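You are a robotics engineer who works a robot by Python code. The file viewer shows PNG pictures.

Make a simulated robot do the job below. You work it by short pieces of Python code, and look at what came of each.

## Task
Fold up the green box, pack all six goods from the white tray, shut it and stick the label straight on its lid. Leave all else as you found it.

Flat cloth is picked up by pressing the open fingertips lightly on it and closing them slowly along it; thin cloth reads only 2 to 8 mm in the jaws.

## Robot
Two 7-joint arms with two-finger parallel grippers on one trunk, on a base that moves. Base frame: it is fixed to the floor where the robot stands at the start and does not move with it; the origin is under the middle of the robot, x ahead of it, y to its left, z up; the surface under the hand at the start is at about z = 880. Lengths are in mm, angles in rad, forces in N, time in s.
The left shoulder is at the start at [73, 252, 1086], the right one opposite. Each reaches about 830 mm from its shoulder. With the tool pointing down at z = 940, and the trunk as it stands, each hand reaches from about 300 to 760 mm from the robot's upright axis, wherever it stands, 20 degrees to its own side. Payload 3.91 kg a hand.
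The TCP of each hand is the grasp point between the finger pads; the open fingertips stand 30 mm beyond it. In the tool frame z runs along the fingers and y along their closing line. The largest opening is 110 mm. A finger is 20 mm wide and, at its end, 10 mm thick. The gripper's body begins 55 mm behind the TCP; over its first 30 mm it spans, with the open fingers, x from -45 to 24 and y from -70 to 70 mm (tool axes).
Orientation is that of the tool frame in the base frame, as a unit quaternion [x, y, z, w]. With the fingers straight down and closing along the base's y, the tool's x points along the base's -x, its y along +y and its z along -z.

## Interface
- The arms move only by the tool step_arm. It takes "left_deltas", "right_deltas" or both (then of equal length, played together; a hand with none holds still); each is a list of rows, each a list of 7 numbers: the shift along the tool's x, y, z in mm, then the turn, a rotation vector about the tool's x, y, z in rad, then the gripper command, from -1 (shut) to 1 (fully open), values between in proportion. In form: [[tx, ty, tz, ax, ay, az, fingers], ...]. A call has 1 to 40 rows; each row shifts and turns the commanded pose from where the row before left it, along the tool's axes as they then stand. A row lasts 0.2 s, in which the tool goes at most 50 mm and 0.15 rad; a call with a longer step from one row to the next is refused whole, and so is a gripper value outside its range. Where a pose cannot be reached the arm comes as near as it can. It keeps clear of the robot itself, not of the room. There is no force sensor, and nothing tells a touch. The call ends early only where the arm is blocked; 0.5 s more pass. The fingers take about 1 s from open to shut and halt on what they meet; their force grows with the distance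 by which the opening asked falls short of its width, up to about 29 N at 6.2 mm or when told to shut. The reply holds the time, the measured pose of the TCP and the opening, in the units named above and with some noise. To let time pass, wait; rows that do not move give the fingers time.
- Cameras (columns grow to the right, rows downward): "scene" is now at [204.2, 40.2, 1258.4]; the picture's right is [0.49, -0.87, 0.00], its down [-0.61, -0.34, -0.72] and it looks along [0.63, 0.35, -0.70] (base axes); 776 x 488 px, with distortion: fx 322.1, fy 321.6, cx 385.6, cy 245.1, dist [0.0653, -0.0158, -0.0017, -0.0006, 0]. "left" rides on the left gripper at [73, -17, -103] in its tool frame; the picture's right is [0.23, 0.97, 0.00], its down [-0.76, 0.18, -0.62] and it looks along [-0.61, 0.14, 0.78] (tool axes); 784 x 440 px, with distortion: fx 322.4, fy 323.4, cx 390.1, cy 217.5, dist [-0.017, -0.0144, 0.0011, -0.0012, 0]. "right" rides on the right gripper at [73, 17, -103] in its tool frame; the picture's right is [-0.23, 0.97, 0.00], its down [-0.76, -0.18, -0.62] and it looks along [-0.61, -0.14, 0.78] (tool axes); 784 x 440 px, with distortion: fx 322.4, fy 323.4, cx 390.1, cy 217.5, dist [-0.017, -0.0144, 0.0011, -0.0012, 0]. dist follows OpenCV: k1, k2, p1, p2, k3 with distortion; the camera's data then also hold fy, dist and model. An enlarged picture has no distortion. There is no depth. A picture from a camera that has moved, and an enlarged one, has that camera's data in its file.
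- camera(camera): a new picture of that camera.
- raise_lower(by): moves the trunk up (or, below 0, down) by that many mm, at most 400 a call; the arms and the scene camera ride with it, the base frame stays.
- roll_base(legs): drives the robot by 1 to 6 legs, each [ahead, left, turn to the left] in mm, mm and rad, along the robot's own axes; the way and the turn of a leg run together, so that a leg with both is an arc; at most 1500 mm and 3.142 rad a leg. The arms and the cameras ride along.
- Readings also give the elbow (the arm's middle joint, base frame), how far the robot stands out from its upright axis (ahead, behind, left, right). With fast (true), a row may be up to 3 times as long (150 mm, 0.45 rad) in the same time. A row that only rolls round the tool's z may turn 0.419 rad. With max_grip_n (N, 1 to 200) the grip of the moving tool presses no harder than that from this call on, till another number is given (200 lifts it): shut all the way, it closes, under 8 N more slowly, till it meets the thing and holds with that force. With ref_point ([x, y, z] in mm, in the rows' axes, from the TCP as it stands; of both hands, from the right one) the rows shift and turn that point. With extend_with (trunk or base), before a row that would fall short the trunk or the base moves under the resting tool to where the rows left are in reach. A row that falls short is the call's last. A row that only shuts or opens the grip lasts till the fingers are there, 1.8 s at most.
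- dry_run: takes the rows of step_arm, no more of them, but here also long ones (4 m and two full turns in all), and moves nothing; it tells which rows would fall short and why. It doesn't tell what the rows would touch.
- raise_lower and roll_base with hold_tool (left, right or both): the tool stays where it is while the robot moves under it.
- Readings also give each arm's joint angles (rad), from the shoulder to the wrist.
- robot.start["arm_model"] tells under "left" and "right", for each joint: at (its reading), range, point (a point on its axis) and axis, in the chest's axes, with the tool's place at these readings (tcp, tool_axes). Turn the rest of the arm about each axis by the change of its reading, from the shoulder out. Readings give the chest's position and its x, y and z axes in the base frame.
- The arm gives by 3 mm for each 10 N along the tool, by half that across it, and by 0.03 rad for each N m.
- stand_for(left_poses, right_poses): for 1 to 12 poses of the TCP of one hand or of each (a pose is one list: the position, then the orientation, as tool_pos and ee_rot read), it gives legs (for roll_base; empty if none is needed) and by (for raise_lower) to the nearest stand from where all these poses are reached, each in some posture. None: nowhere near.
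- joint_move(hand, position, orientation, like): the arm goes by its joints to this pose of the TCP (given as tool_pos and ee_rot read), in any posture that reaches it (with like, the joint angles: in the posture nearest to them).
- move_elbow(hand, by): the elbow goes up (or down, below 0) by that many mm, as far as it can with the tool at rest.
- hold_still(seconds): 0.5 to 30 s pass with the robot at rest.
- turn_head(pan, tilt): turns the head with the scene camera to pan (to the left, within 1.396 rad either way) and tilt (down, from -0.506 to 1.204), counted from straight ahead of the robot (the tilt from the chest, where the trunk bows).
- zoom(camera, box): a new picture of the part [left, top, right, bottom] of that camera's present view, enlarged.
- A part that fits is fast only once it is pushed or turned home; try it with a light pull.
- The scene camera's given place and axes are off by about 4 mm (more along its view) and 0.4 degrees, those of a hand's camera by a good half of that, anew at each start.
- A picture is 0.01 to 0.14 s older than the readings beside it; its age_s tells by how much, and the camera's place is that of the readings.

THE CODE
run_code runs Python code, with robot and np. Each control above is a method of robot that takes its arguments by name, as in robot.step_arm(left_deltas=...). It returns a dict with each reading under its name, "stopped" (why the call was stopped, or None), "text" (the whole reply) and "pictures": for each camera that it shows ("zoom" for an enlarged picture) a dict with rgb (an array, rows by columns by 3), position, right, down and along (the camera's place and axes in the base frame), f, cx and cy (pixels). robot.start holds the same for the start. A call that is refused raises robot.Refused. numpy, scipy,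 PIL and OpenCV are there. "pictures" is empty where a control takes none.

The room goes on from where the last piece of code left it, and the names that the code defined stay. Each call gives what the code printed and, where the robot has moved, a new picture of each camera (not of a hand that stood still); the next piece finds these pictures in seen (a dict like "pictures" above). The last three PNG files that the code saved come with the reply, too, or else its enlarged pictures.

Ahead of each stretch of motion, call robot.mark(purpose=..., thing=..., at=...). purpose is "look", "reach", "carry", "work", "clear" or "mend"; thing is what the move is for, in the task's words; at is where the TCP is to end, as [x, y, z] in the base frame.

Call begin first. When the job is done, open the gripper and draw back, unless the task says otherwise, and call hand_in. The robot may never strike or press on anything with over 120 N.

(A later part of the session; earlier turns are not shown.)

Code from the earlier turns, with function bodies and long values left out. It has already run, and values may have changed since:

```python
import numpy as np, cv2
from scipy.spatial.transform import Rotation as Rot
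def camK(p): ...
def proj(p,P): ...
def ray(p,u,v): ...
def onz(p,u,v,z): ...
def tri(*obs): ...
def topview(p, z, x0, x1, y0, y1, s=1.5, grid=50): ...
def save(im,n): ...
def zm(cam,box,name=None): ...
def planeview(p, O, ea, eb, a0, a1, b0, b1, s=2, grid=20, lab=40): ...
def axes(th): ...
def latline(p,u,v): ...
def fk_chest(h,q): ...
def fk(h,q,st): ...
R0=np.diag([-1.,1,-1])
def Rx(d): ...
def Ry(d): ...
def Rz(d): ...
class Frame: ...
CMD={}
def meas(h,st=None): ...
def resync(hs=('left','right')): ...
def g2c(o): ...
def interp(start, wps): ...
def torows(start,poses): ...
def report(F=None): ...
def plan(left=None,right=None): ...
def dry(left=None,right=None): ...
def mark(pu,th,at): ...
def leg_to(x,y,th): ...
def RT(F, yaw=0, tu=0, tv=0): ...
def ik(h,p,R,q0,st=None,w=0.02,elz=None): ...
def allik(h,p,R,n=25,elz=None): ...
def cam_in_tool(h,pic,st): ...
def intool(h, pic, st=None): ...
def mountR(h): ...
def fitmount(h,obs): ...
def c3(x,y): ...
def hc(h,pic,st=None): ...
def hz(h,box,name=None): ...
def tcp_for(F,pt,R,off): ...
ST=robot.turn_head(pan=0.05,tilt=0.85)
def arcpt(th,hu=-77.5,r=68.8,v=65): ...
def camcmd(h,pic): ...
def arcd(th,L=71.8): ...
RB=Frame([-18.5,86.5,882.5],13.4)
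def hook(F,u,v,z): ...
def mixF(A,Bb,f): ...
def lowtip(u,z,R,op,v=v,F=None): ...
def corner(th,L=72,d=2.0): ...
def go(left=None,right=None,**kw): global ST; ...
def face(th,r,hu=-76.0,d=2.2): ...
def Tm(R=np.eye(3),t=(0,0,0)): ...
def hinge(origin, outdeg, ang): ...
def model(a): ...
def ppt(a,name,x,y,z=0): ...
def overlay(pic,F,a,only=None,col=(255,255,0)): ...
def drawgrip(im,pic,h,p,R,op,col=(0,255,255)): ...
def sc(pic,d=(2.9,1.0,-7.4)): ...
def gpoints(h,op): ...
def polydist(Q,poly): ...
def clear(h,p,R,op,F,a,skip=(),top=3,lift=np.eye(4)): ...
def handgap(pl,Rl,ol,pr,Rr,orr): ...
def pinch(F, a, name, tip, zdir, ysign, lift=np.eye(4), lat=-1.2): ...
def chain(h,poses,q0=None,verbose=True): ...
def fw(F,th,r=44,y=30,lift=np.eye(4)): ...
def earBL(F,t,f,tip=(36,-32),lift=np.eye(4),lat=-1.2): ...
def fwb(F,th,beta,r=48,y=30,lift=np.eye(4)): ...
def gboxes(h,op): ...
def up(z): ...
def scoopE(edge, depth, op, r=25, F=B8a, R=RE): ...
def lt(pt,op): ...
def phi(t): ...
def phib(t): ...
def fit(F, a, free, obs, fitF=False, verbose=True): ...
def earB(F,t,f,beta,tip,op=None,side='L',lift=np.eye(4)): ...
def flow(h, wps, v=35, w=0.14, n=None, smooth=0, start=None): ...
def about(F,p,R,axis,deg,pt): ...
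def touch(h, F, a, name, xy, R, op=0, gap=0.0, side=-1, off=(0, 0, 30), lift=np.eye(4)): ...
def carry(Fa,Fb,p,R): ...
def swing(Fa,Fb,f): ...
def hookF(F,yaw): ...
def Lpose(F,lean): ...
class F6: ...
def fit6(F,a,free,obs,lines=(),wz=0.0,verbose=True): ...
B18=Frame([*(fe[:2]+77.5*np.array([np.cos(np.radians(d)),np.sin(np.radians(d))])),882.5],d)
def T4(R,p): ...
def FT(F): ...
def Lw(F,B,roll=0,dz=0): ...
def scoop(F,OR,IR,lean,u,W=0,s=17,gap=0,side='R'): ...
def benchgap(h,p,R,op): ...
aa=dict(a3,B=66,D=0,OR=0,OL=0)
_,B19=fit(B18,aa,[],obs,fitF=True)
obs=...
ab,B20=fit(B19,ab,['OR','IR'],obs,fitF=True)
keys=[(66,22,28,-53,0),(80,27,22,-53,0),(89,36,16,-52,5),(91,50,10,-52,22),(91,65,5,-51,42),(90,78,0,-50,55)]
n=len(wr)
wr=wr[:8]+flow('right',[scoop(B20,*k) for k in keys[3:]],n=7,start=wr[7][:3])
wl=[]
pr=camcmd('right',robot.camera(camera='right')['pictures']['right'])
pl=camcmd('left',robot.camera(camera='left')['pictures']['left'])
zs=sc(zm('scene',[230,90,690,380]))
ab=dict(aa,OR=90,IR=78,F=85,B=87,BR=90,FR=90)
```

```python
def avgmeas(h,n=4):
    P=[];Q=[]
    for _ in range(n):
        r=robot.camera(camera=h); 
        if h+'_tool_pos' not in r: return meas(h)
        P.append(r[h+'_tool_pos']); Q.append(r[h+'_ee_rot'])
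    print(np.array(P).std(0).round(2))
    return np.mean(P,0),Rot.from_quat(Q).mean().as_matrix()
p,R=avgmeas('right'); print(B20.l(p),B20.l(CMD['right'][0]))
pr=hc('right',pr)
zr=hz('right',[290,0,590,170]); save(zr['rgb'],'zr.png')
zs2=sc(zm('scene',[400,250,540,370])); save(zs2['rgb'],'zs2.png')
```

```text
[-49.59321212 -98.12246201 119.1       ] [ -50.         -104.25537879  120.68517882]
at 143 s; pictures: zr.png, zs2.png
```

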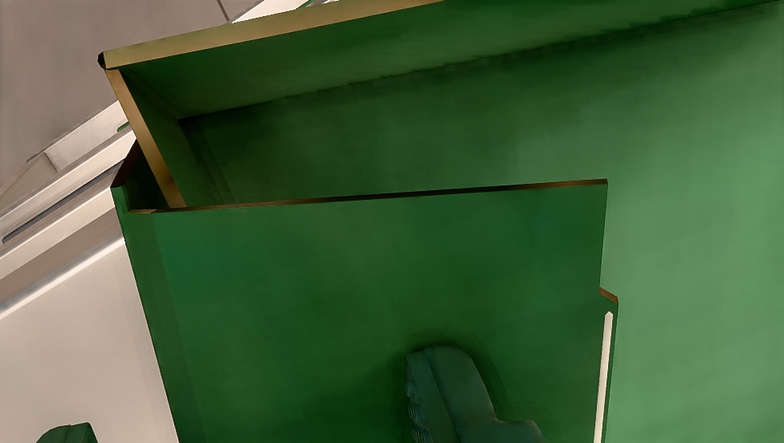

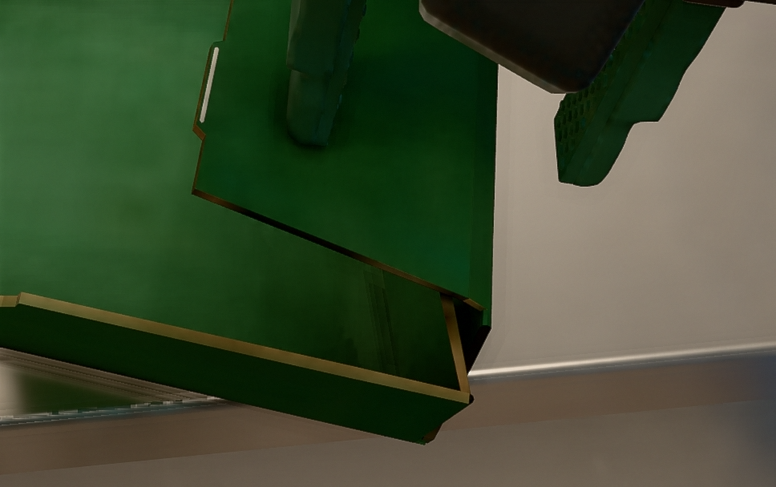

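```python
obs=[(zr,'IR',70,-73,(607,180)),(zr,'IR',0,-75.5,(157,210)),(zr,'OR',72.5,-79,(124,186)),(zr,'F',72,119.5,(122,67)),(zr,'bottom',-77.5,-119,(180,119)),
 (zs2,'IR',70,-73,(193,192)),(zs2,'IR',0,-75.5,(466,299)),(zs2,'OR',72.5,-79,(483,326)),(zs2,'F',72,119.5,(462,392)),(zs2,'F',72,11,(21,294)),
 (pr,'bottom',-41,115.5,(729,44)),(pr,'bottom',77.5,119.5,(678,196)),(pl,'bottom',-55,115.5,(441,0))][:-1]
obs+=[(pl,'bottom',-27,115.5,(423,50)),(pl,'OL',72.5,-79,(478,222)),(pl,'IL',70,-73,(583,240)),(zs,'bottom',-27,115.5,(130,320))]
ac,B21=fit(B20,ab,['OR','IR','F'],obs,fitF=True)
_=fit6(B20,ab,['OR','IR','F'],obs)
p,R=meas('right'); print('TCP',B21.l(p).round(1),(B21.R.T@R).round(3).T)
M=model(ac)['IR'][0]; print(((B21.l(p+R@[0,37.5,30])-M[:3,3])@M[:3,:3]).round(1))
print('outer top',ppt(ac,'OR',72.5,0,-2.4), 'hinge',ppt(ac,'IR',0,0))
print(RB.l(B21.w([0,0,0])),B21.deg-RB.deg, [RB.l(B21.w(c)).round(0) for c in([-77.5,-122,0],[77.5,-122,0])])
save(overlay(zr,B21,ac),'o1.png'); save(overlay(zs2,B21,ac),'o2.png')
```

```text
{'OR': 90.9, 'IR': 73.8, 'F': 75.7} [-6.5  6.3 -2.7] res [-0.5  0.8 -1.2  1.4  0.5  1.2 -2.4  2.2 -1.3  0.5 -0.6  0.2 -0.1  1.
 -1.7  0.9  0.8  1.4 -2.9  0.2  0.2  0.5  0.1 -1.1  0.4 -1.3  0.8  2.1
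 -3.4  0.3 -5.1  2. ]
{'OR': 90.6, 'IR': 73.5, 'F': 75.8} [-6.4  6.2  0.7 -0.3 -0.4 -2.7] res [-0.   0.4 -1.3  1.3  0.3  1.  -2.3  2.1 -1.5  0.9 -0.5  0.   0.1  0.9
 -1.5  0.8  0.7  1.1 -3.3  0.2 -0.1  0.5  0.5 -0.6  0.3 -1.4  0.8  2.2
 -3.5 -0.1 -5.   2.1  0.  -0.  -0. ]
TCP [ -38.1 -106.3  119.1] [[-0.999 -0.054  0.01 ]
 [-0.054  0.999  0.   ]
 [-0.01  -0.    -1.   ]]
[ 49.6 -40.4   1.5]
outer top [ 2.90215792e-16 -1.23307016e+02  7.25279374e+01] hinge [-1.08565225e-15 -1.17110657e+02  7.73933555e+01]
[460.99106581  15.13350241   0.        ] -10.970213182176408 [array([362., -90.,   0.]), array([ 514., -119.,    0.])]
at 143 s; pictures: o1.png, o2.png
```

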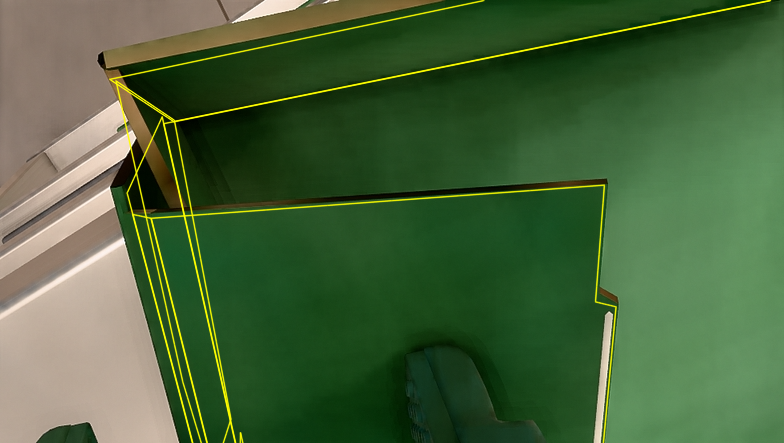

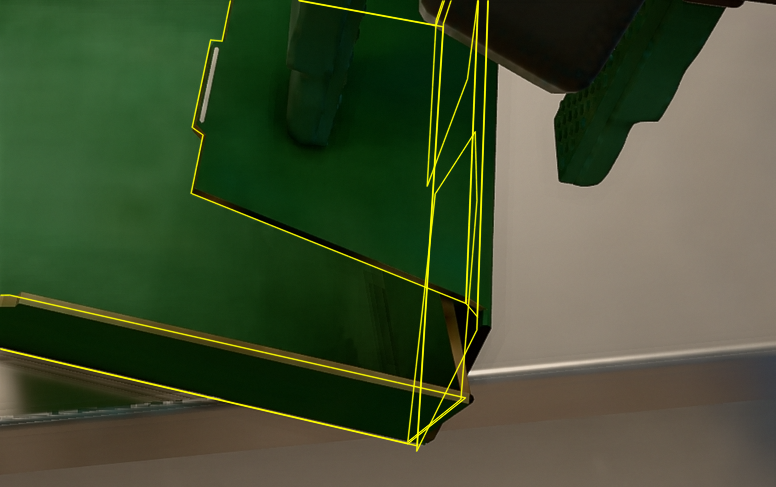

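```python
p,R=meas('right'); CMD['right']=[p,R,55]
Rr=RT(B21)
def wallp(F,u,v,zt,W,R=None): 
    R=RT(F) if R is None else R
    return (F.w([u,v,zt+30]),R,W)
wr=[(*wallp(B21,-38,-101.5,76,55),2),(*wallp(B21,-38,-100,55,52),2),(*wallp(B21,-38,-103,38,45),2),(*wallp(B21,-38,-109,28,32),3),(*wallp(B21,-38,-116,25,18),3)]
dry(None,wr)
mark('work','green box: press the right inner wall down and out against the ears',wr[-1][0])
go(None,wr); report(B21); print([ (k,v) for k,v in ST.items() if 'click' in str(k)+str(v) and k!='pictures'])
pr=hc('right',robot.camera(camera='right')['pictures']['right'])
zr=hz('right',[250,30,550,260]); save(zr['rgb'],'zr.png')
zs2=sc(zm('scene',[400,230,560,380])); save(zs2['rgb'],'zs2.png')
```

```text
rows 12 | every row is in reach
STOPPED stopped in row 6 (right hand): the arm was blocked; the commanded pose is now the measured one []
left box [ 16.2 115.8  48.2] err [1.7 1.4 3.1] rot [-1.   0.8  0.4] open 2.1 q [2.309, 0.644, -1.721, 2.051, 1.365, -1.382, 1.3] elb [224.2, 586.8, 1135.8]
right box [ -37.8 -102.2  109. ] err [0. 0. 0.] rot [0. 0. 0.] open 49.9 q [2.443, 0.524, -1.623, 2.058, -1.271, 1.487, -1.435] elb [422.9, -209.8, 1181.3]
[]
at 145 s; pictures: scene, right, zr.png, zs2.png
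```

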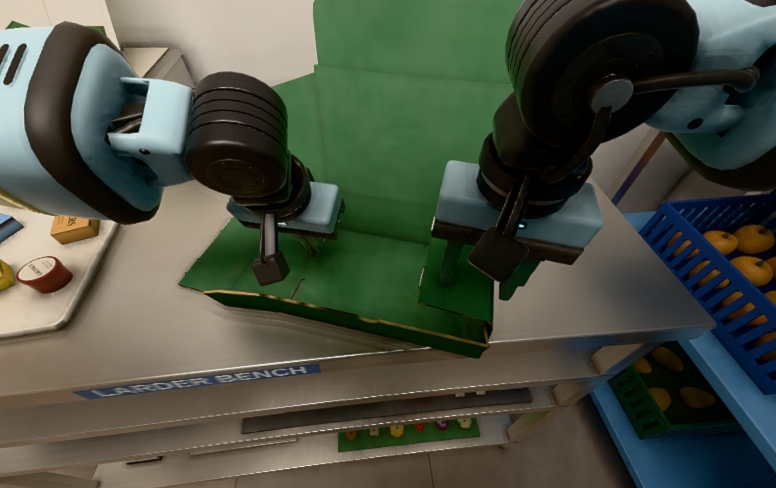

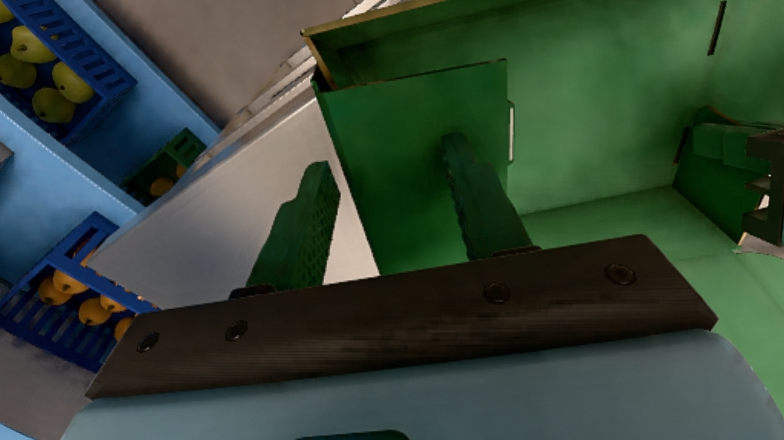

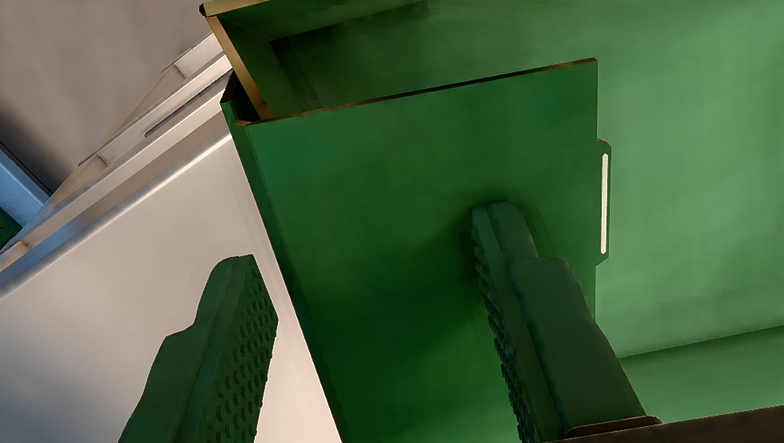

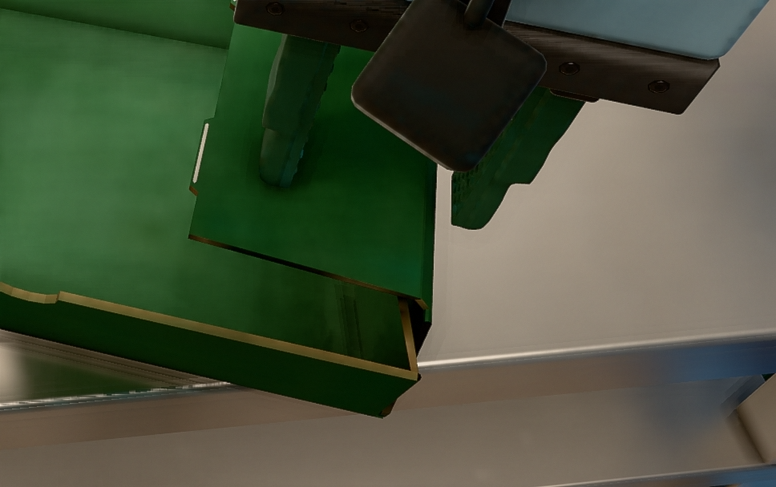

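```python
CMD['left'][2]=0; CMD['right'][2]=50
s0=sc(seen['scene'])
pl=hc('left',robot.camera(camera='left')['pictures']['left'])
obs=[(zr,'IR',70,-73,(596,60)),(zr,'IR',0,-75.5,(251,122)),(zr,'OR',72.5,-79,(232,101)),(zr,'F',72,119.5,(219,14)),(zr,'bottom',-77.5,-119,(271,42)),
 (zs2,'IR',70,-73,(190,238)),(zs2,'IR',0,-75.5,(414,298)),(zs2,'F',72,119.5,(409,372)),(zs2,'F',72,11,(61,293)),
 (pr,'bottom',-41,115.5,(717,28)),(pr,'bottom',77.5,119.5,(672,186)),(s0,'bottom',-41,115.5,(300,287)),(s0,'IL',70,73,(180,284)),(s0,'D',151.5,110.5,(315,66)),(pr,'B',72.5,119.5,(735,251))]
ad,B22=fit(B21,ac,['OR','IR','F','B','D'],obs,fitF=True)
_=fit6(B21,ac,['OR','IR','F','B','D'],obs)
p,R=meas('right'); print('TCP',B22.l(p).round(1),(B22.R.T@R).round(3).T)
for FR in(90,95,100):
    a_=dict(ad,FR=FR); print(FR,ppt(a_,'FR',50,-66).round(1),proj(zr,B22.w(ppt(a_,'FR',20,-68))).round(0),proj(zs2,B22.w(ppt(a_,'FR',20,-68))).round(0))
ad['FR']=96
save(overlay(pr,B22,ad),'o1.png'); save(overlay(s0,B22,ad),'o2.png'); save(overlay(pl,B22,ad),'o3.png')
```

```text
{'OR': 91.4, 'IR': 83.9, 'F': 77.0, 'B': 84.1, 'D': -0.5} [ 1.9 -1.8 -1. ] res [ 0.8  0.5  0.   0.1 -0.9  0.6 -2.6  2.3 -2.1 -0.3 -1.5  0.1  0.4  3.4
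  3.   2.2 -1.8 -0.5 -2.   4.8 -2.9  0.8 -4.4  1.8 -6.  -1.2 -0.8 -1.2
  3.3  2.6]
{'OR': 90.1, 'IR': 86.2, 'F': 76.6, 'B': 83.2, 'D': -1.7} [ 2.  -1.1 -0.5 -0.7  0.2 -1.1] res [ 0.8  0.6  0.1  0.7 -0.9  1.2 -1.   1.6 -1.3 -0.3 -1.8  0.2  0.5  2.5
  1.3  1.5 -3.6 -0.7 -3.1  4.5 -4.2 -0.6 -4.7  2.5 -4.4  0.7 -0.6 -1.1
  1.7  1.3 -0.  -0.   0. ]
TCP [ -37.8 -101.1  109. ] [[-1.    -0.024 -0.001]
 [-0.024  0.998  0.054]
 [ 0.     0.054 -0.999]]
90 [ -43.7 -119.    75.6] [[244. 127.]] [[421. 315.]]
95 [ -43.8 -114.6   75.5] [[251. 125.]] [[415. 313.]]
100 [ -44.4 -110.3   75.4] [[259. 122.]] [[409. 313.]]
at 145 s; pictures: o1.png, o2.png, o3.png
```

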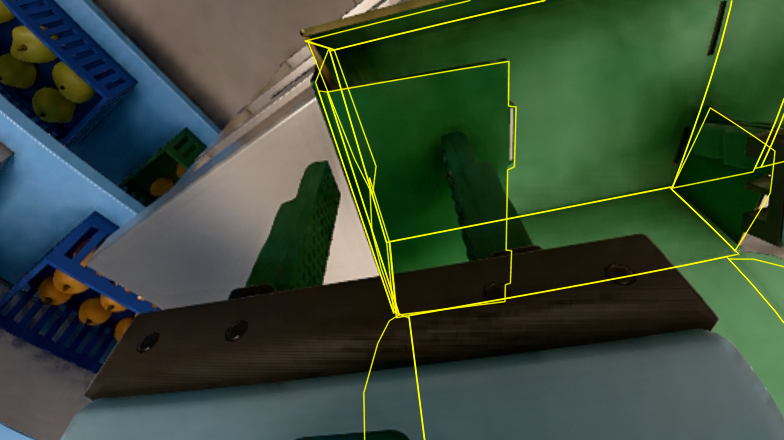

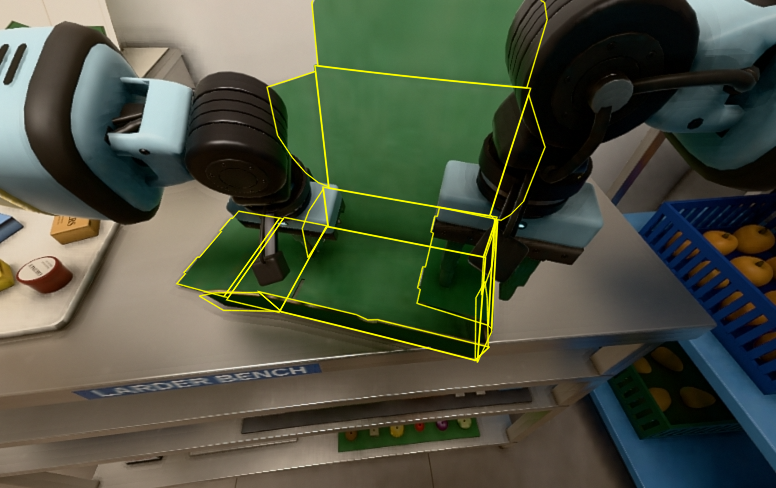

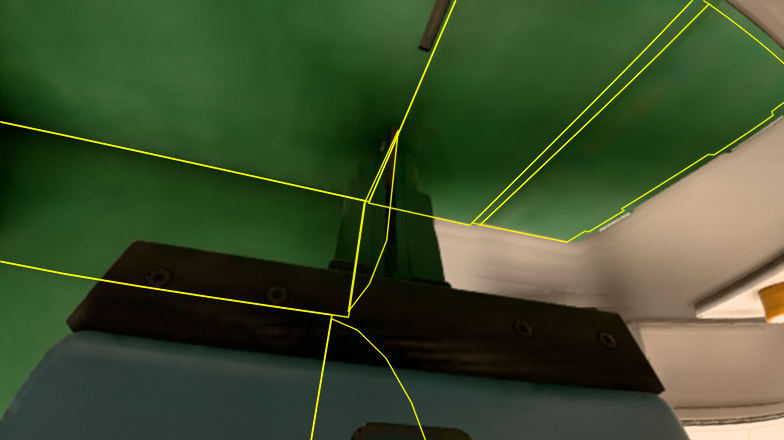

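```python
def Rd(F,psi,tau): return F.R@Rz(psi)@Rx(tau)@R0
def dA(F,A,psi,tau,W): R=Rd(F,psi,tau); return (F.w(A)-R@[0,W/2,30],R,W)
def dB(F,Bp,psi,tau,W): R=Rd(F,psi,tau); return (F.w(Bp)-R@[0,-W/2,30],R,W)
p,R=meas('right'); print('A now',B22.l(p+R@[0,25,30]).round(1))
K=[dA(B22,[-38,-76,81.5],-8,4,68),dA(B22,[-37,-76,82],-27,9,86),dA(B22,[-36,-77,82],-47,17,90)]
K3=dB(B22,[-80.3,-125.3,58],-45,20,68)
for P in K+[K3]:
    print(B22.l(P[0]).round(0),'A',B22.l(P[0]+P[1]@[0,P[2]/2,30]).round(0),'B',B22.l(P[0]+P[1]@[0,-P[2]/2,30]).round(0),clear('right',*P,B22,dict(ad,WR=73,F=77 if P is not K3 else 87),top=4),handgap(*CMD['left'][:2],2,*P))
wr=flow('right',K,w=0.11,smooth=1)+[(*K3,4)]
wl=[(*Lw(B18,90.5,2.0,0.5),0,5)]
dry(wl,wr);
```

```text
A now [-38.4 -74.5  80.4]
[ -43. -112.  109.] A [-38. -76.  82.] B [ -47. -143.   77.] [(0, 'tip+1', 'IR'), (20, 'tip-1', 'OR'), (20, 'tip-1', 'SR'), (24, 'tip-1', 'FR')] 115
[ -58. -118.  105.] A [-37. -76.  82.] B [ -76. -152.   69.] [(0, 'tip+1', 'IR'), (25, 'shank+1', 'IR'), (25, 'tip-1', 'OR'), (26, 'tip-1', 'FR')] 117
[ -74. -112.   98.] A [-36. -77.  82.] B [ -99. -136.   56.] [(0, 'tip+1', 'IR'), (15, 'tip-1', 'F'), (16, 'tip-1', 'FR'), (23, 'tip-1', 'OR')] 106
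[ -65. -110.   98.] A [-35. -80.  81.] B [ -80. -125.   58.] [(0, 'tip+1', 'IR'), (3, 'tip-1', 'FR'), (3, 'tip-1', 'F'), (4, 'tip-1', 'OR')] 108
rows 13 | every row is in reach
at 145 s; pictures: scene
```

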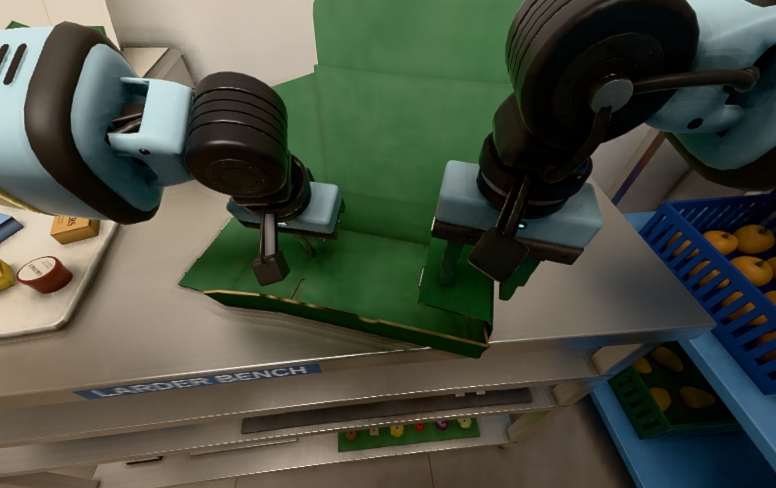

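```python
mark('mend','green box: push the front wall upright so its ear drops under the inner wall',K3[0])
go(wl,wr); report(B22)
def shots(rbox=[250,30,550,260],sbox=[400,230,560,380],h='right'):
    global pr,zr,zs2
    pr=hc(h,robot.camera(camera=h)['pictures'][h])
    zr=hz(h,rbox); save(zr['rgb'],'zr.png')
    zs2=sc(zm('scene',sbox)); save(zs2['rgb'],'zs2.png')
shots([220,60,560,280])
```

```text
left box [  9.8 117.3  44.6] err [1.9 1.1 3.4] rot [-1.1  0.6  0.6] open 2.1 q [2.3, 0.656, -1.733, 2.103, 1.281, -1.368, 1.358] elb [222.3, 588.0, 1134.1]
right box [ -66.1 -109.8   94.9] err [-1.1  0.1 -2.9] rot [-1.3 -0.  -0. ] open 67.8 q [2.522, 0.607, -1.703, 2.379, -1.58, 1.29, -0.356] elb [406.7, -240.6, 1197.3]
at 147 s; pictures: scene, right, left, zr.png, zs2.png
```

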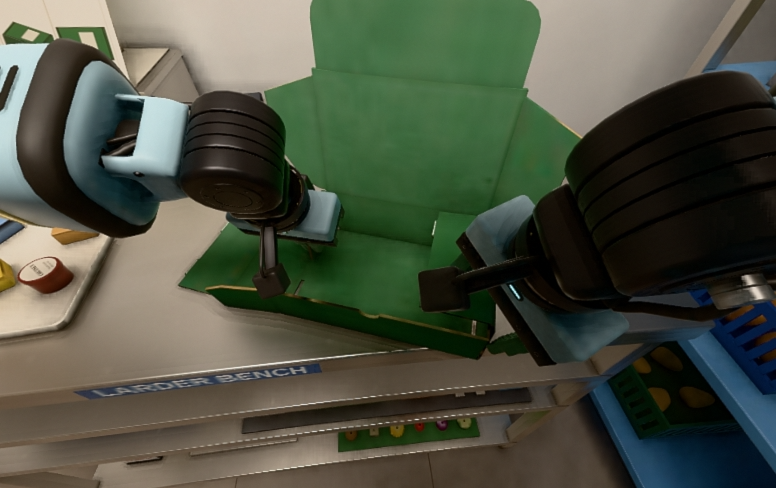

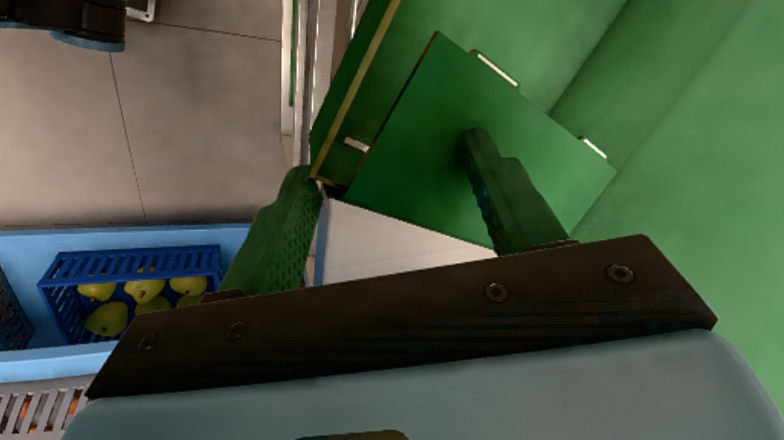

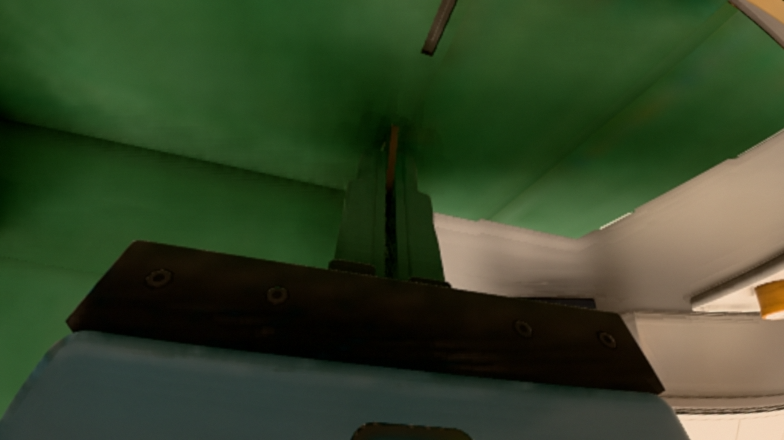

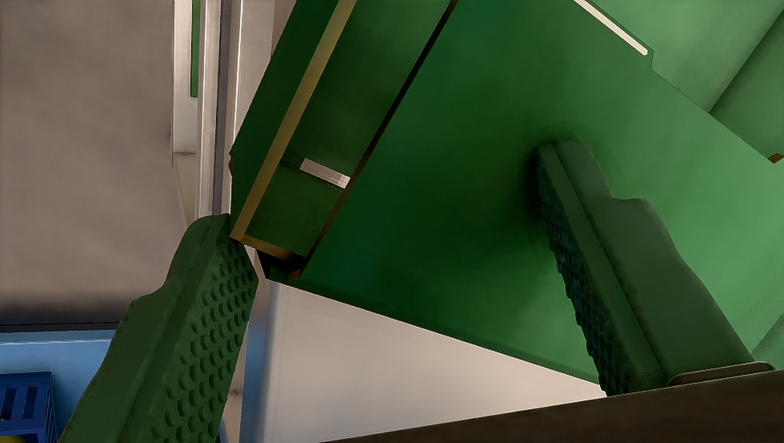

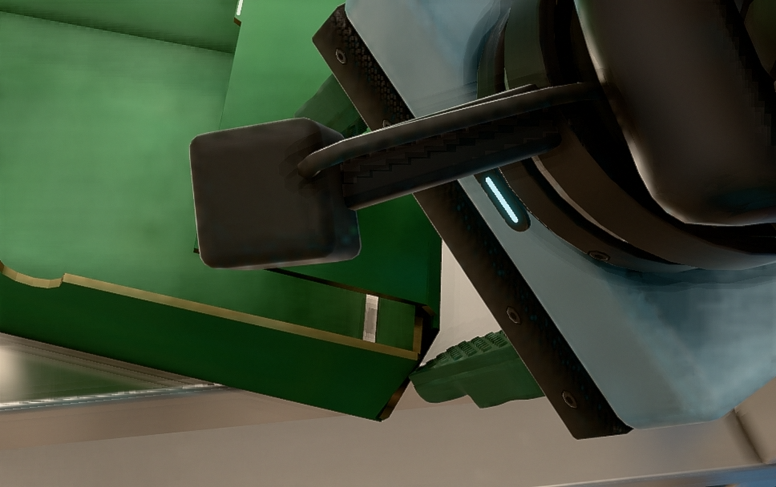

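```python
s0=sc(seen['scene']); pl=hc('left',seen['left'])
obs=[(zr,'F',72,119.5,(246,236)),(zr,'IR',0,-75.5,(299,272)),(zr,'OR',72.5,-79,(272,272)),(zr,'IR',73,-27,(652,52)),(zr,'IR',73,27,(772,162)),(zr,'bottom',-55,-115.5,(302,166)),
 (pr,'IR',70,-73,(436,32)),(pr,'IR',70,73,(615,168)),
 (zs2,'F',72,119.5,(413,351)),(zs2,'F',72,11,(65,275)),(zs2,'IR',0,-75.5,(424,303)),(zs2,'bottom',-55,-115.5,(369,343)),(s0,'IL',70,73,(179,286)),(s0,'D',151.5,110.5,(313,68)),(s0,'D',151.5,-110.5,(527,88))]
obs=[o for o in obs if not(o[0] is zs2 and o[1]=='bottom')]
ae,B23=fit(B22,dict(ad,D=0),['OR','IR','F','B'],obs,fitF=True)
p,R=meas('right'); print('A',B23.l(p+R@[0,34,30]).round(1),'B',B23.l(p+R@[0,-34,30]).round(1))
for nm,P in(('F corner z62',ppt(ae,'F',63,121.4,-2.4)),('OR corner z60',ppt(ae,'OR',60,-79,-2.4)),('OR corner top',ppt(ae,'OR',72.5,-79,-2.4))): print(nm,P.round(1),'tool',((B23.w(P)-p)@R).round(1))
ae['FR']=90; print('ear top',ppt(ae,'FR',50,-66).round(1),ppt(ae,'BR',50,66).round(1))
save(overlay(zr,B23,ae),'o1.png'); save(overlay(s0,B23,dict(ae,WR=10)),'o2.png')
```

```text
{'OR': 89.5, 'IR': 92.9, 'F': 82.4, 'B': 84.0} [-0.5  0.2  0.3] res [-0.   2.6  0.9  0.1  0.7  0.6 -0.7  0.4  0.9 -2.5  3.   0.6  0.1  0.
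 -0.5  2.3  2.2  1.6 -1.1 -0.8 -0.8  2.6 -4.9 -2.1  0.3 -1.6  2.   1.4]
A [-36.1 -80.3  77.7] B [ -81.6 -125.8   55.4]
F corner z62 [ -88.2 -121.4   62.1] tool [  7.7 -33.3  23. ]
OR corner z60 [ -79.  -124.9   60. ] tool [ -1.2 -30.2  26.5]
OR corner top [ -79.  -125.    72.5] tool [ -1.5 -26.2  14.7]
ear top [ -36.7 -119.    72.1] [  34.7 -119.    70.9]
at 147 s; pictures: o1.png, o2.png
```

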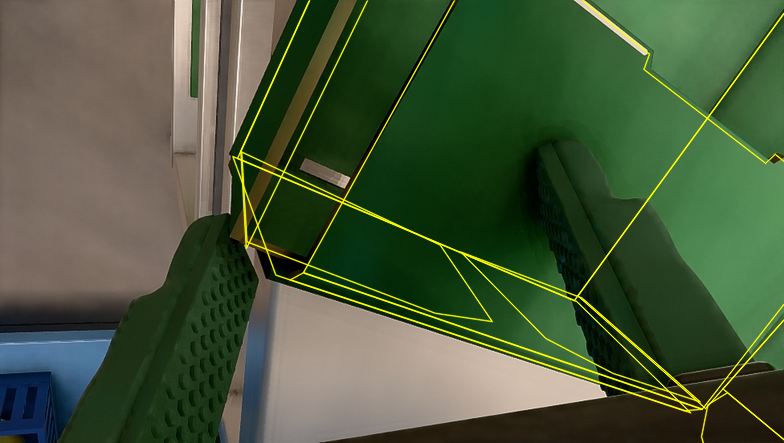

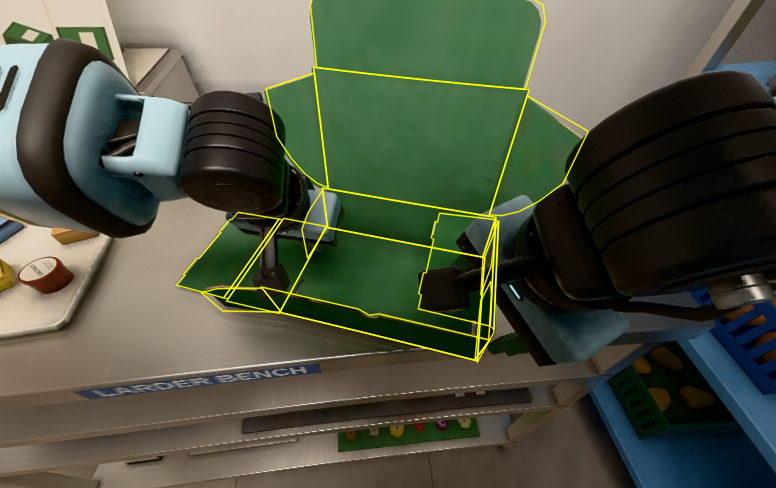

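```python
def enh(im,g=2.2):
    x=im[...,1].astype(float); b=cv2.GaussianBlur(x,(0,0),12); y=np.clip(128+(cv2.GaussianBlur(x,(0,0),1.0)-b)*g*6,0,255).astype(np.uint8); return np.dstack([y]*3)
for i,(pic,nm) in enumerate(((pr,'o1.png'),(pl,'o2.png'))):
    q=dict(pic); q['rgb']=enh(pic['rgb'])
    q['rgb']=overlay(q,B23,dict(ae,B=84),only=['B'],col=(255,0,0)); save(overlay(q,B23,dict(ae,B=90),only=['B'],col=(0,0,255)),nm)
```

```text
at 147 s; pictures: o1.png, o2.png
```

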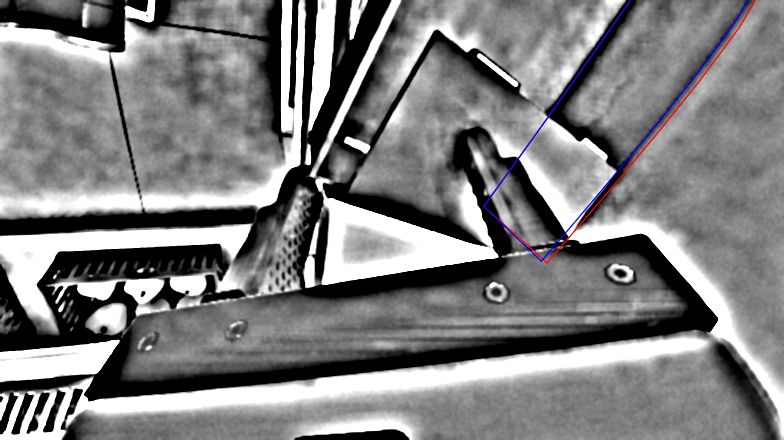

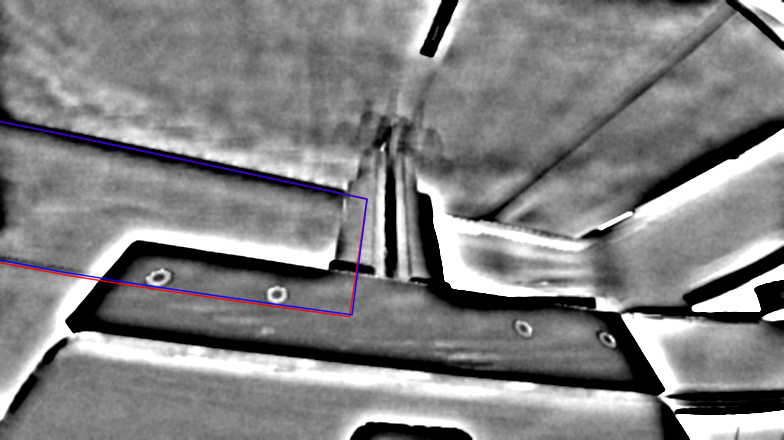

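```python
p,R=meas('right'); CMD['right']=[p,R,68]
K3b=dB(B23,[-79.5,-123.8,55],-45,18.5,68); K4=dB(B23,[-79.5,-124.0,45],-45,14,68)
wr=[(*K3b,2),(*K4,3)]
mark('work','green box: press the right inner wall down and out against the ears',K4[0])
go(None,wr); report(B23)
shots([220,60,560,280])
```

```text
left box [ 10.3 115.5  44.2] err [ 1.3 -0.5  3. ] rot [-1.1  0.   0.6] open 2.1 q [2.299, 0.658, -1.735, 2.11, 1.265, -1.367, 1.365] elb [222.3, 588.0, 1134.1]
right box [ -60.  -104.7   83.8] err [1.3 1.1 1.5] rot [ 0.1 -0.3 -0.1] open 68.4 q [2.489, 0.576, -1.714, 2.306, -1.515, 1.307, -0.417] elb [412.7, -231.3, 1189.6]
at 149 s; pictures: scene, right, zr.png, zs2.png
```

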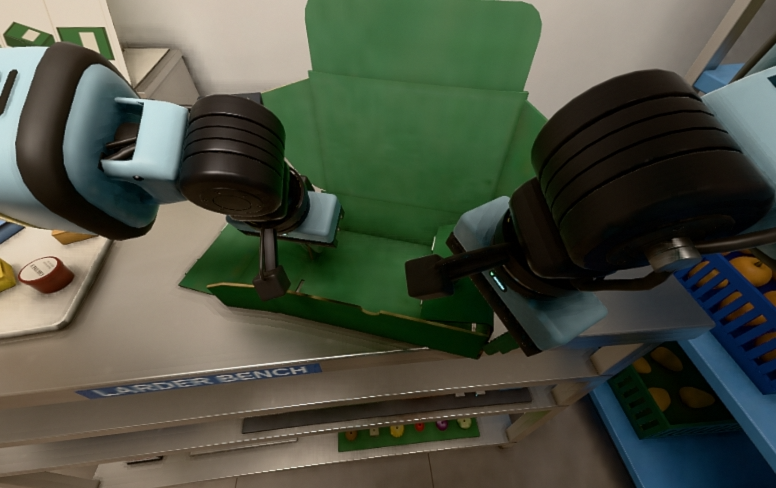

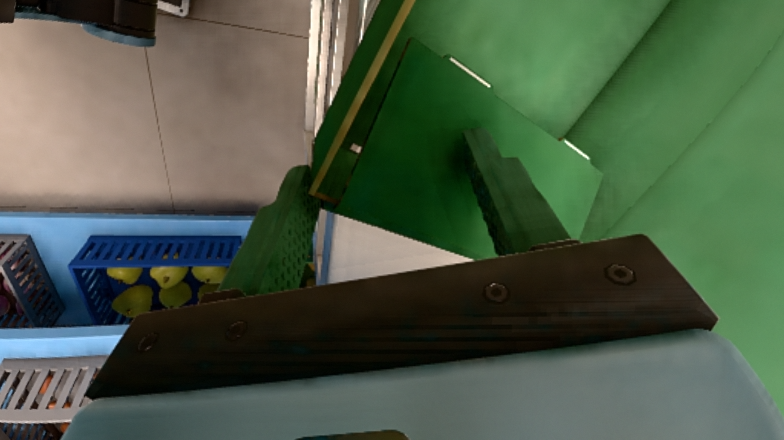

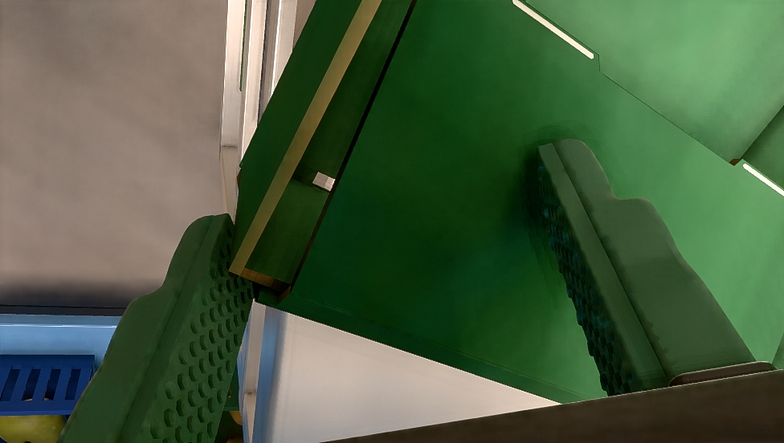

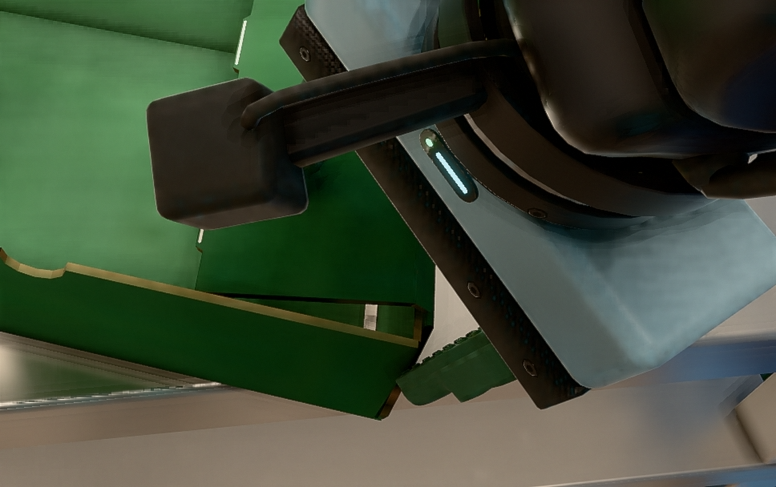

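```python
K5=dB(B23,[-81,-123.2,32],-45,7,66); K6=dB(B23,[-81,-123.4,24],-45,2,50); K7=dB(B23,[-81,-123.4,22],-45,0,33)
wr=[(*K5,3),(*K6,3),(*K7,4)]
dry(None,wr)
mark('work','green box: press the right inner wall down and out against the ears',K7[0])
go(None,wr); report(B23); print([(k,v) for k,v in ST.items() if k not in('pictures','text') and ('click' in str(k)+str(v) or 'sound' in k or 'hear' in k)])
shots([250,80,560,290])
```

```text
rows 10 | every row is in reach
left box [ 10.7 115.4  43.7] err [ 1.7 -0.6  2.5] rot [-1.1 -0.2  0.5] open 2.1 q [2.297, 0.66, -1.737, 2.112, 1.26, -1.363, 1.367] elb [222.3, 588.0, 1134.1]
right box [ -68.4 -110.9   52. ] err [1.  0.9 0. ] rot [0.2 0.1 0.1] open 31.8 q [2.428, 0.499, -1.77, 2.189, -1.363, 1.375, -0.515] elb [427.0, -205.6, 1176.7]
[]
at 152 s; pictures: scene, right, zr.png, zs2.png
```

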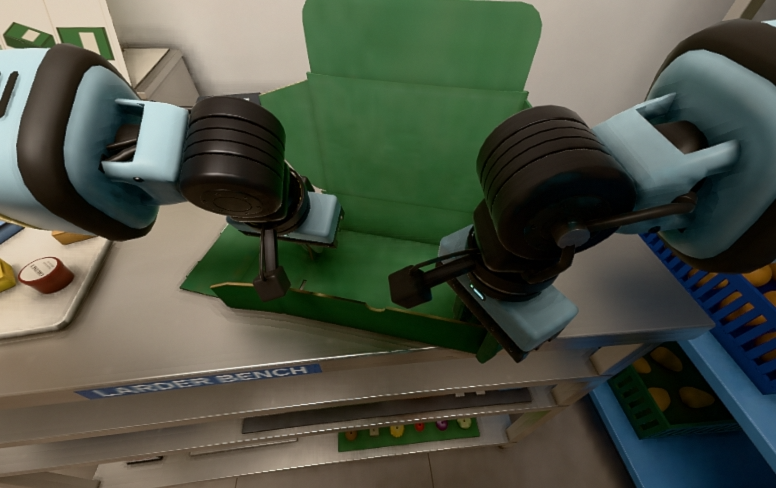

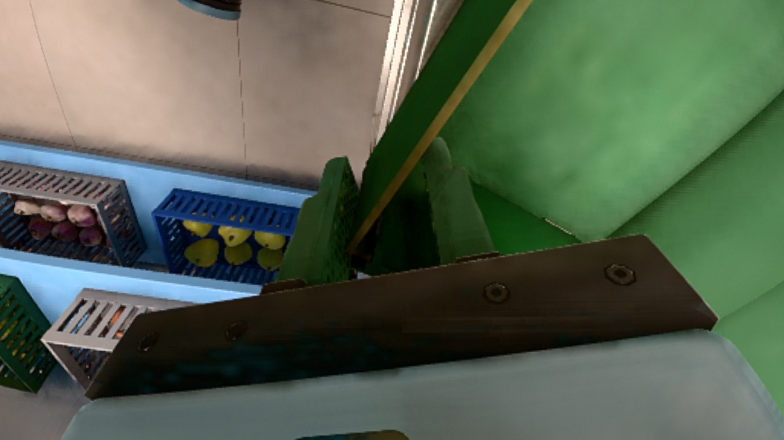

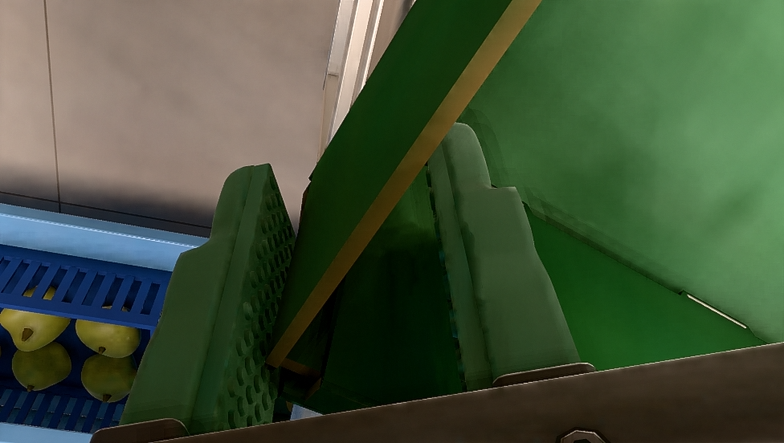

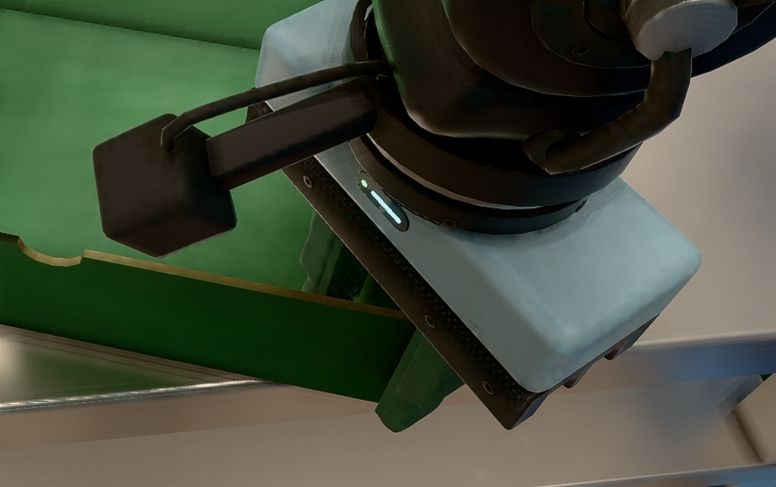

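```python
print(ST['text'])
z1=hz('right',[490,170,620,250]); save(z1['rgb'],'z1.png')
af=dict(ae,OR=90,IR=176,F=88,B=88,FR=90,BR=90,WR=10)
save(overlay(z1,B23,af,only=['IR','bottom']),'o1.png')
pr2=hc('right',pr); save(overlay(pr,B23,af,only=['IR','bottom','F','OR']),'o2.png')
```

```text
clock: 152.0
left_tool_pos: [435.2, 322.1, 926.2]
left_ee_rot: [-0.047, 0.977, 0.016, 0.207]
left_opening: 2.1
left_joint angles: [2.297, 0.66, -1.737, 2.112, 1.26, -1.363, 1.367]
left_elbow: [222.3, 588.0, 1134.1]
right_tool_pos: [362.8, 93.6, 934.5]
right_ee_rot: [0.368, 0.93, 0.001, -0.001]
right_opening: 31.8
right_joint angles: [2.428, 0.499, -1.77, 2.189, -1.363, 1.375, -0.515]
right_elbow: [427.0, -205.6, 1176.7]
right joints allow a turn about the tool's z of: [3.665, -2.443]
trunk travel left (down, up): [-349.0, 166.0]
robot x, y, heading: [-18.5, 86.5, 0.233]
stands out: [520.0, 307.0, 500.0, 451.0]
chest position: [35.4, 99.2, 1096.0]
chest axes: [[0.8364, 0.1981, -0.5111], [-0.2306, 0.9731, -0.0001], [0.4974, 0.1179, 0.8595]]
head pan, tilt: [0.051, 0.852]
at 152 s; pictures: z1.png, o1.png, o2.png
```

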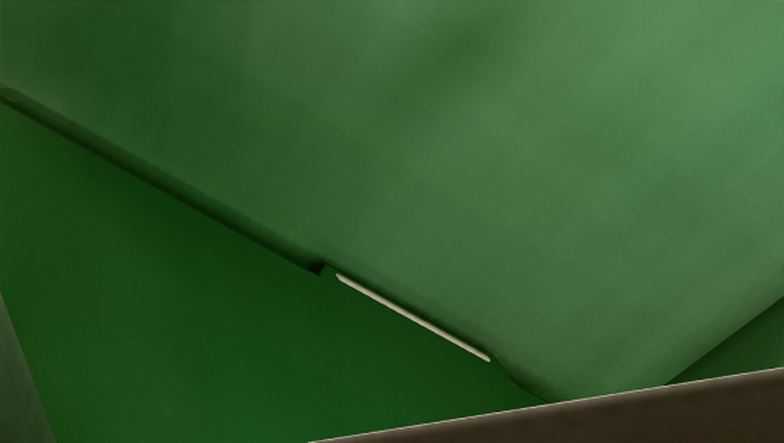

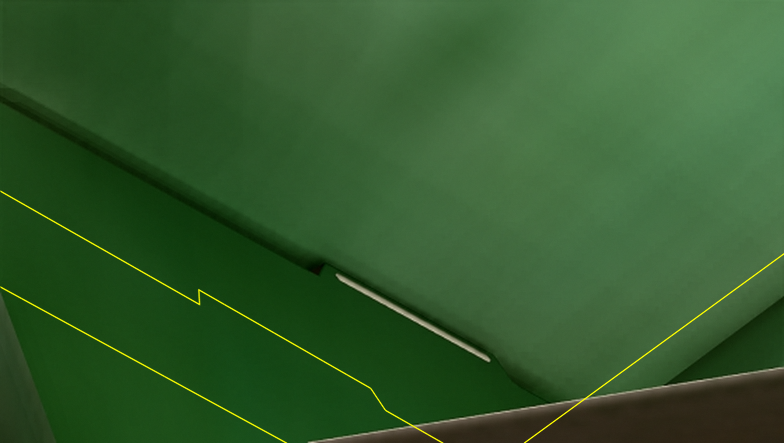

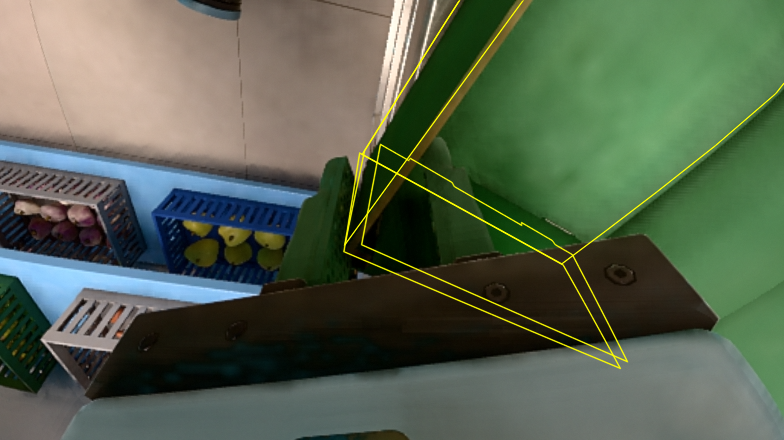

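```python
K8=dB(B23,[-81,-123.4,21],-45,0,20)
wr=[(*K8,4),(K8[0],K8[1],15,1),(K8[0],K8[1],15,2)]
mark('work','green box: press the right inner wall out until its tabs reach the slots',K8[0])
go(None,wr); report(B23)
known=set(['stopped','text','clock','pictures','trunk travel left (down, up)','robot x, y, heading','stands out','chest position','chest axes','head pan, tilt'])
def news(): print('NEWS',[(k,v) for k,v in ST.items() if k not in known and not k.startswith(('left_','right_','left joints','right joints'))])
news()
pr=hc('right',robot.camera(camera='right')['pictures']['right'])
z1=hz('right',[420,150,620,270]); save(z1['rgb'],'z1.png')
```

```text
left box [ 11.3 117.5  44.2] err [2.3 1.4 3. ] rot [-1.2 -0.2  0.5] open 2.1 q [2.297, 0.66, -1.737, 2.112, 1.26, -1.363, 1.367] elb [222.3, 588.0, 1134.1]
right box [ -72.2 -116.1   51.8] err [1.7 0.3 0.8] rot [ 0.6 -0.6 -0.3] open 17.9 q [2.431, 0.515, -1.768, 2.218, -1.377, 1.37, -0.489] elb [423.6, -209.2, 1175.6]
NEWS []
at 154 s; pictures: scene, right, z1.png
```

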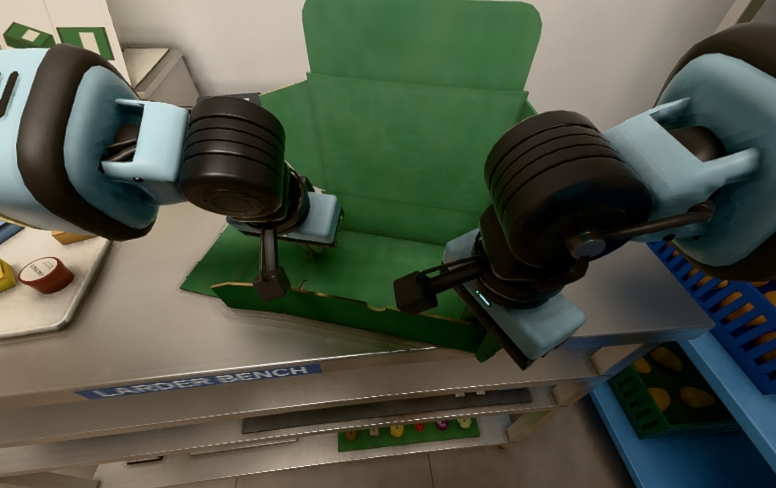

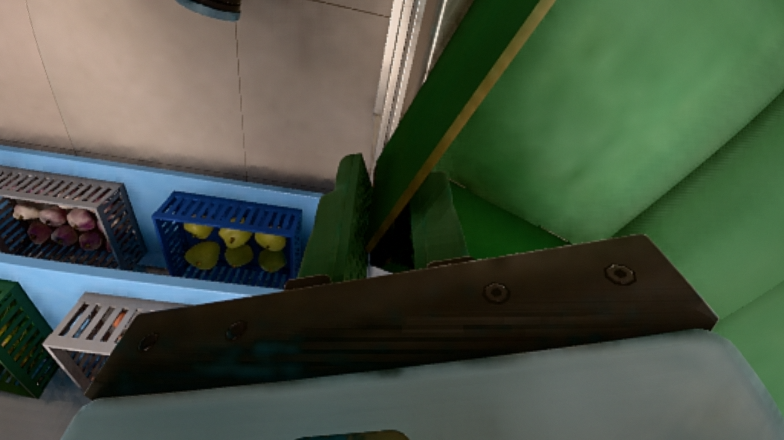

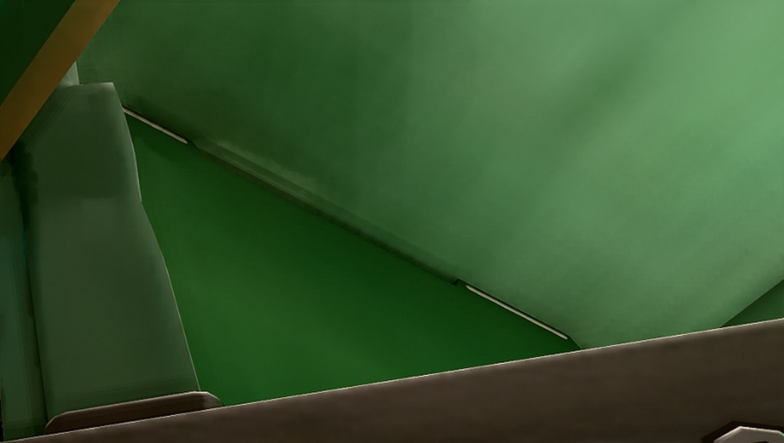

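```python
z2=hz('right',[520,205,590,255]); save(z2['rgb'],'z2.png')
for uv in((467,287),(567,338),(186,142),(455,283),(722,327),(783,280)):
    print(uv,B23.l(onz(z1,*uv,883.5)).round(1))
s0=sc(robot.camera(camera='scene')['pictures']['scene'])
zs2=sc(zm('scene',[280,230,500,370])); save(overlay(zs2,B23,dict(af,IR=180,F=89),only=['bottom','F','IR']),'o1.png')
pl=hc('left',robot.camera(camera='left')['pictures']['left']); save(overlay(pl,B23,dict(af,IR=180,F=89),only=['bottom','F','IR']),'o2.png')
```

```text
(467, 287) [  38.2 -112.6    1. ]
(567, 338) [  62.5 -111.7    1. ]
(186, 142) [ -21.7 -114.5    1. ]
(455, 283) [  35.7 -113.     1. ]
(722, 327) [ 84. -96.   1.]
(783, 280) [ 83.4 -83.9   1. ]
at 154 s; pictures: z2.png, o1.png, o2.png
```

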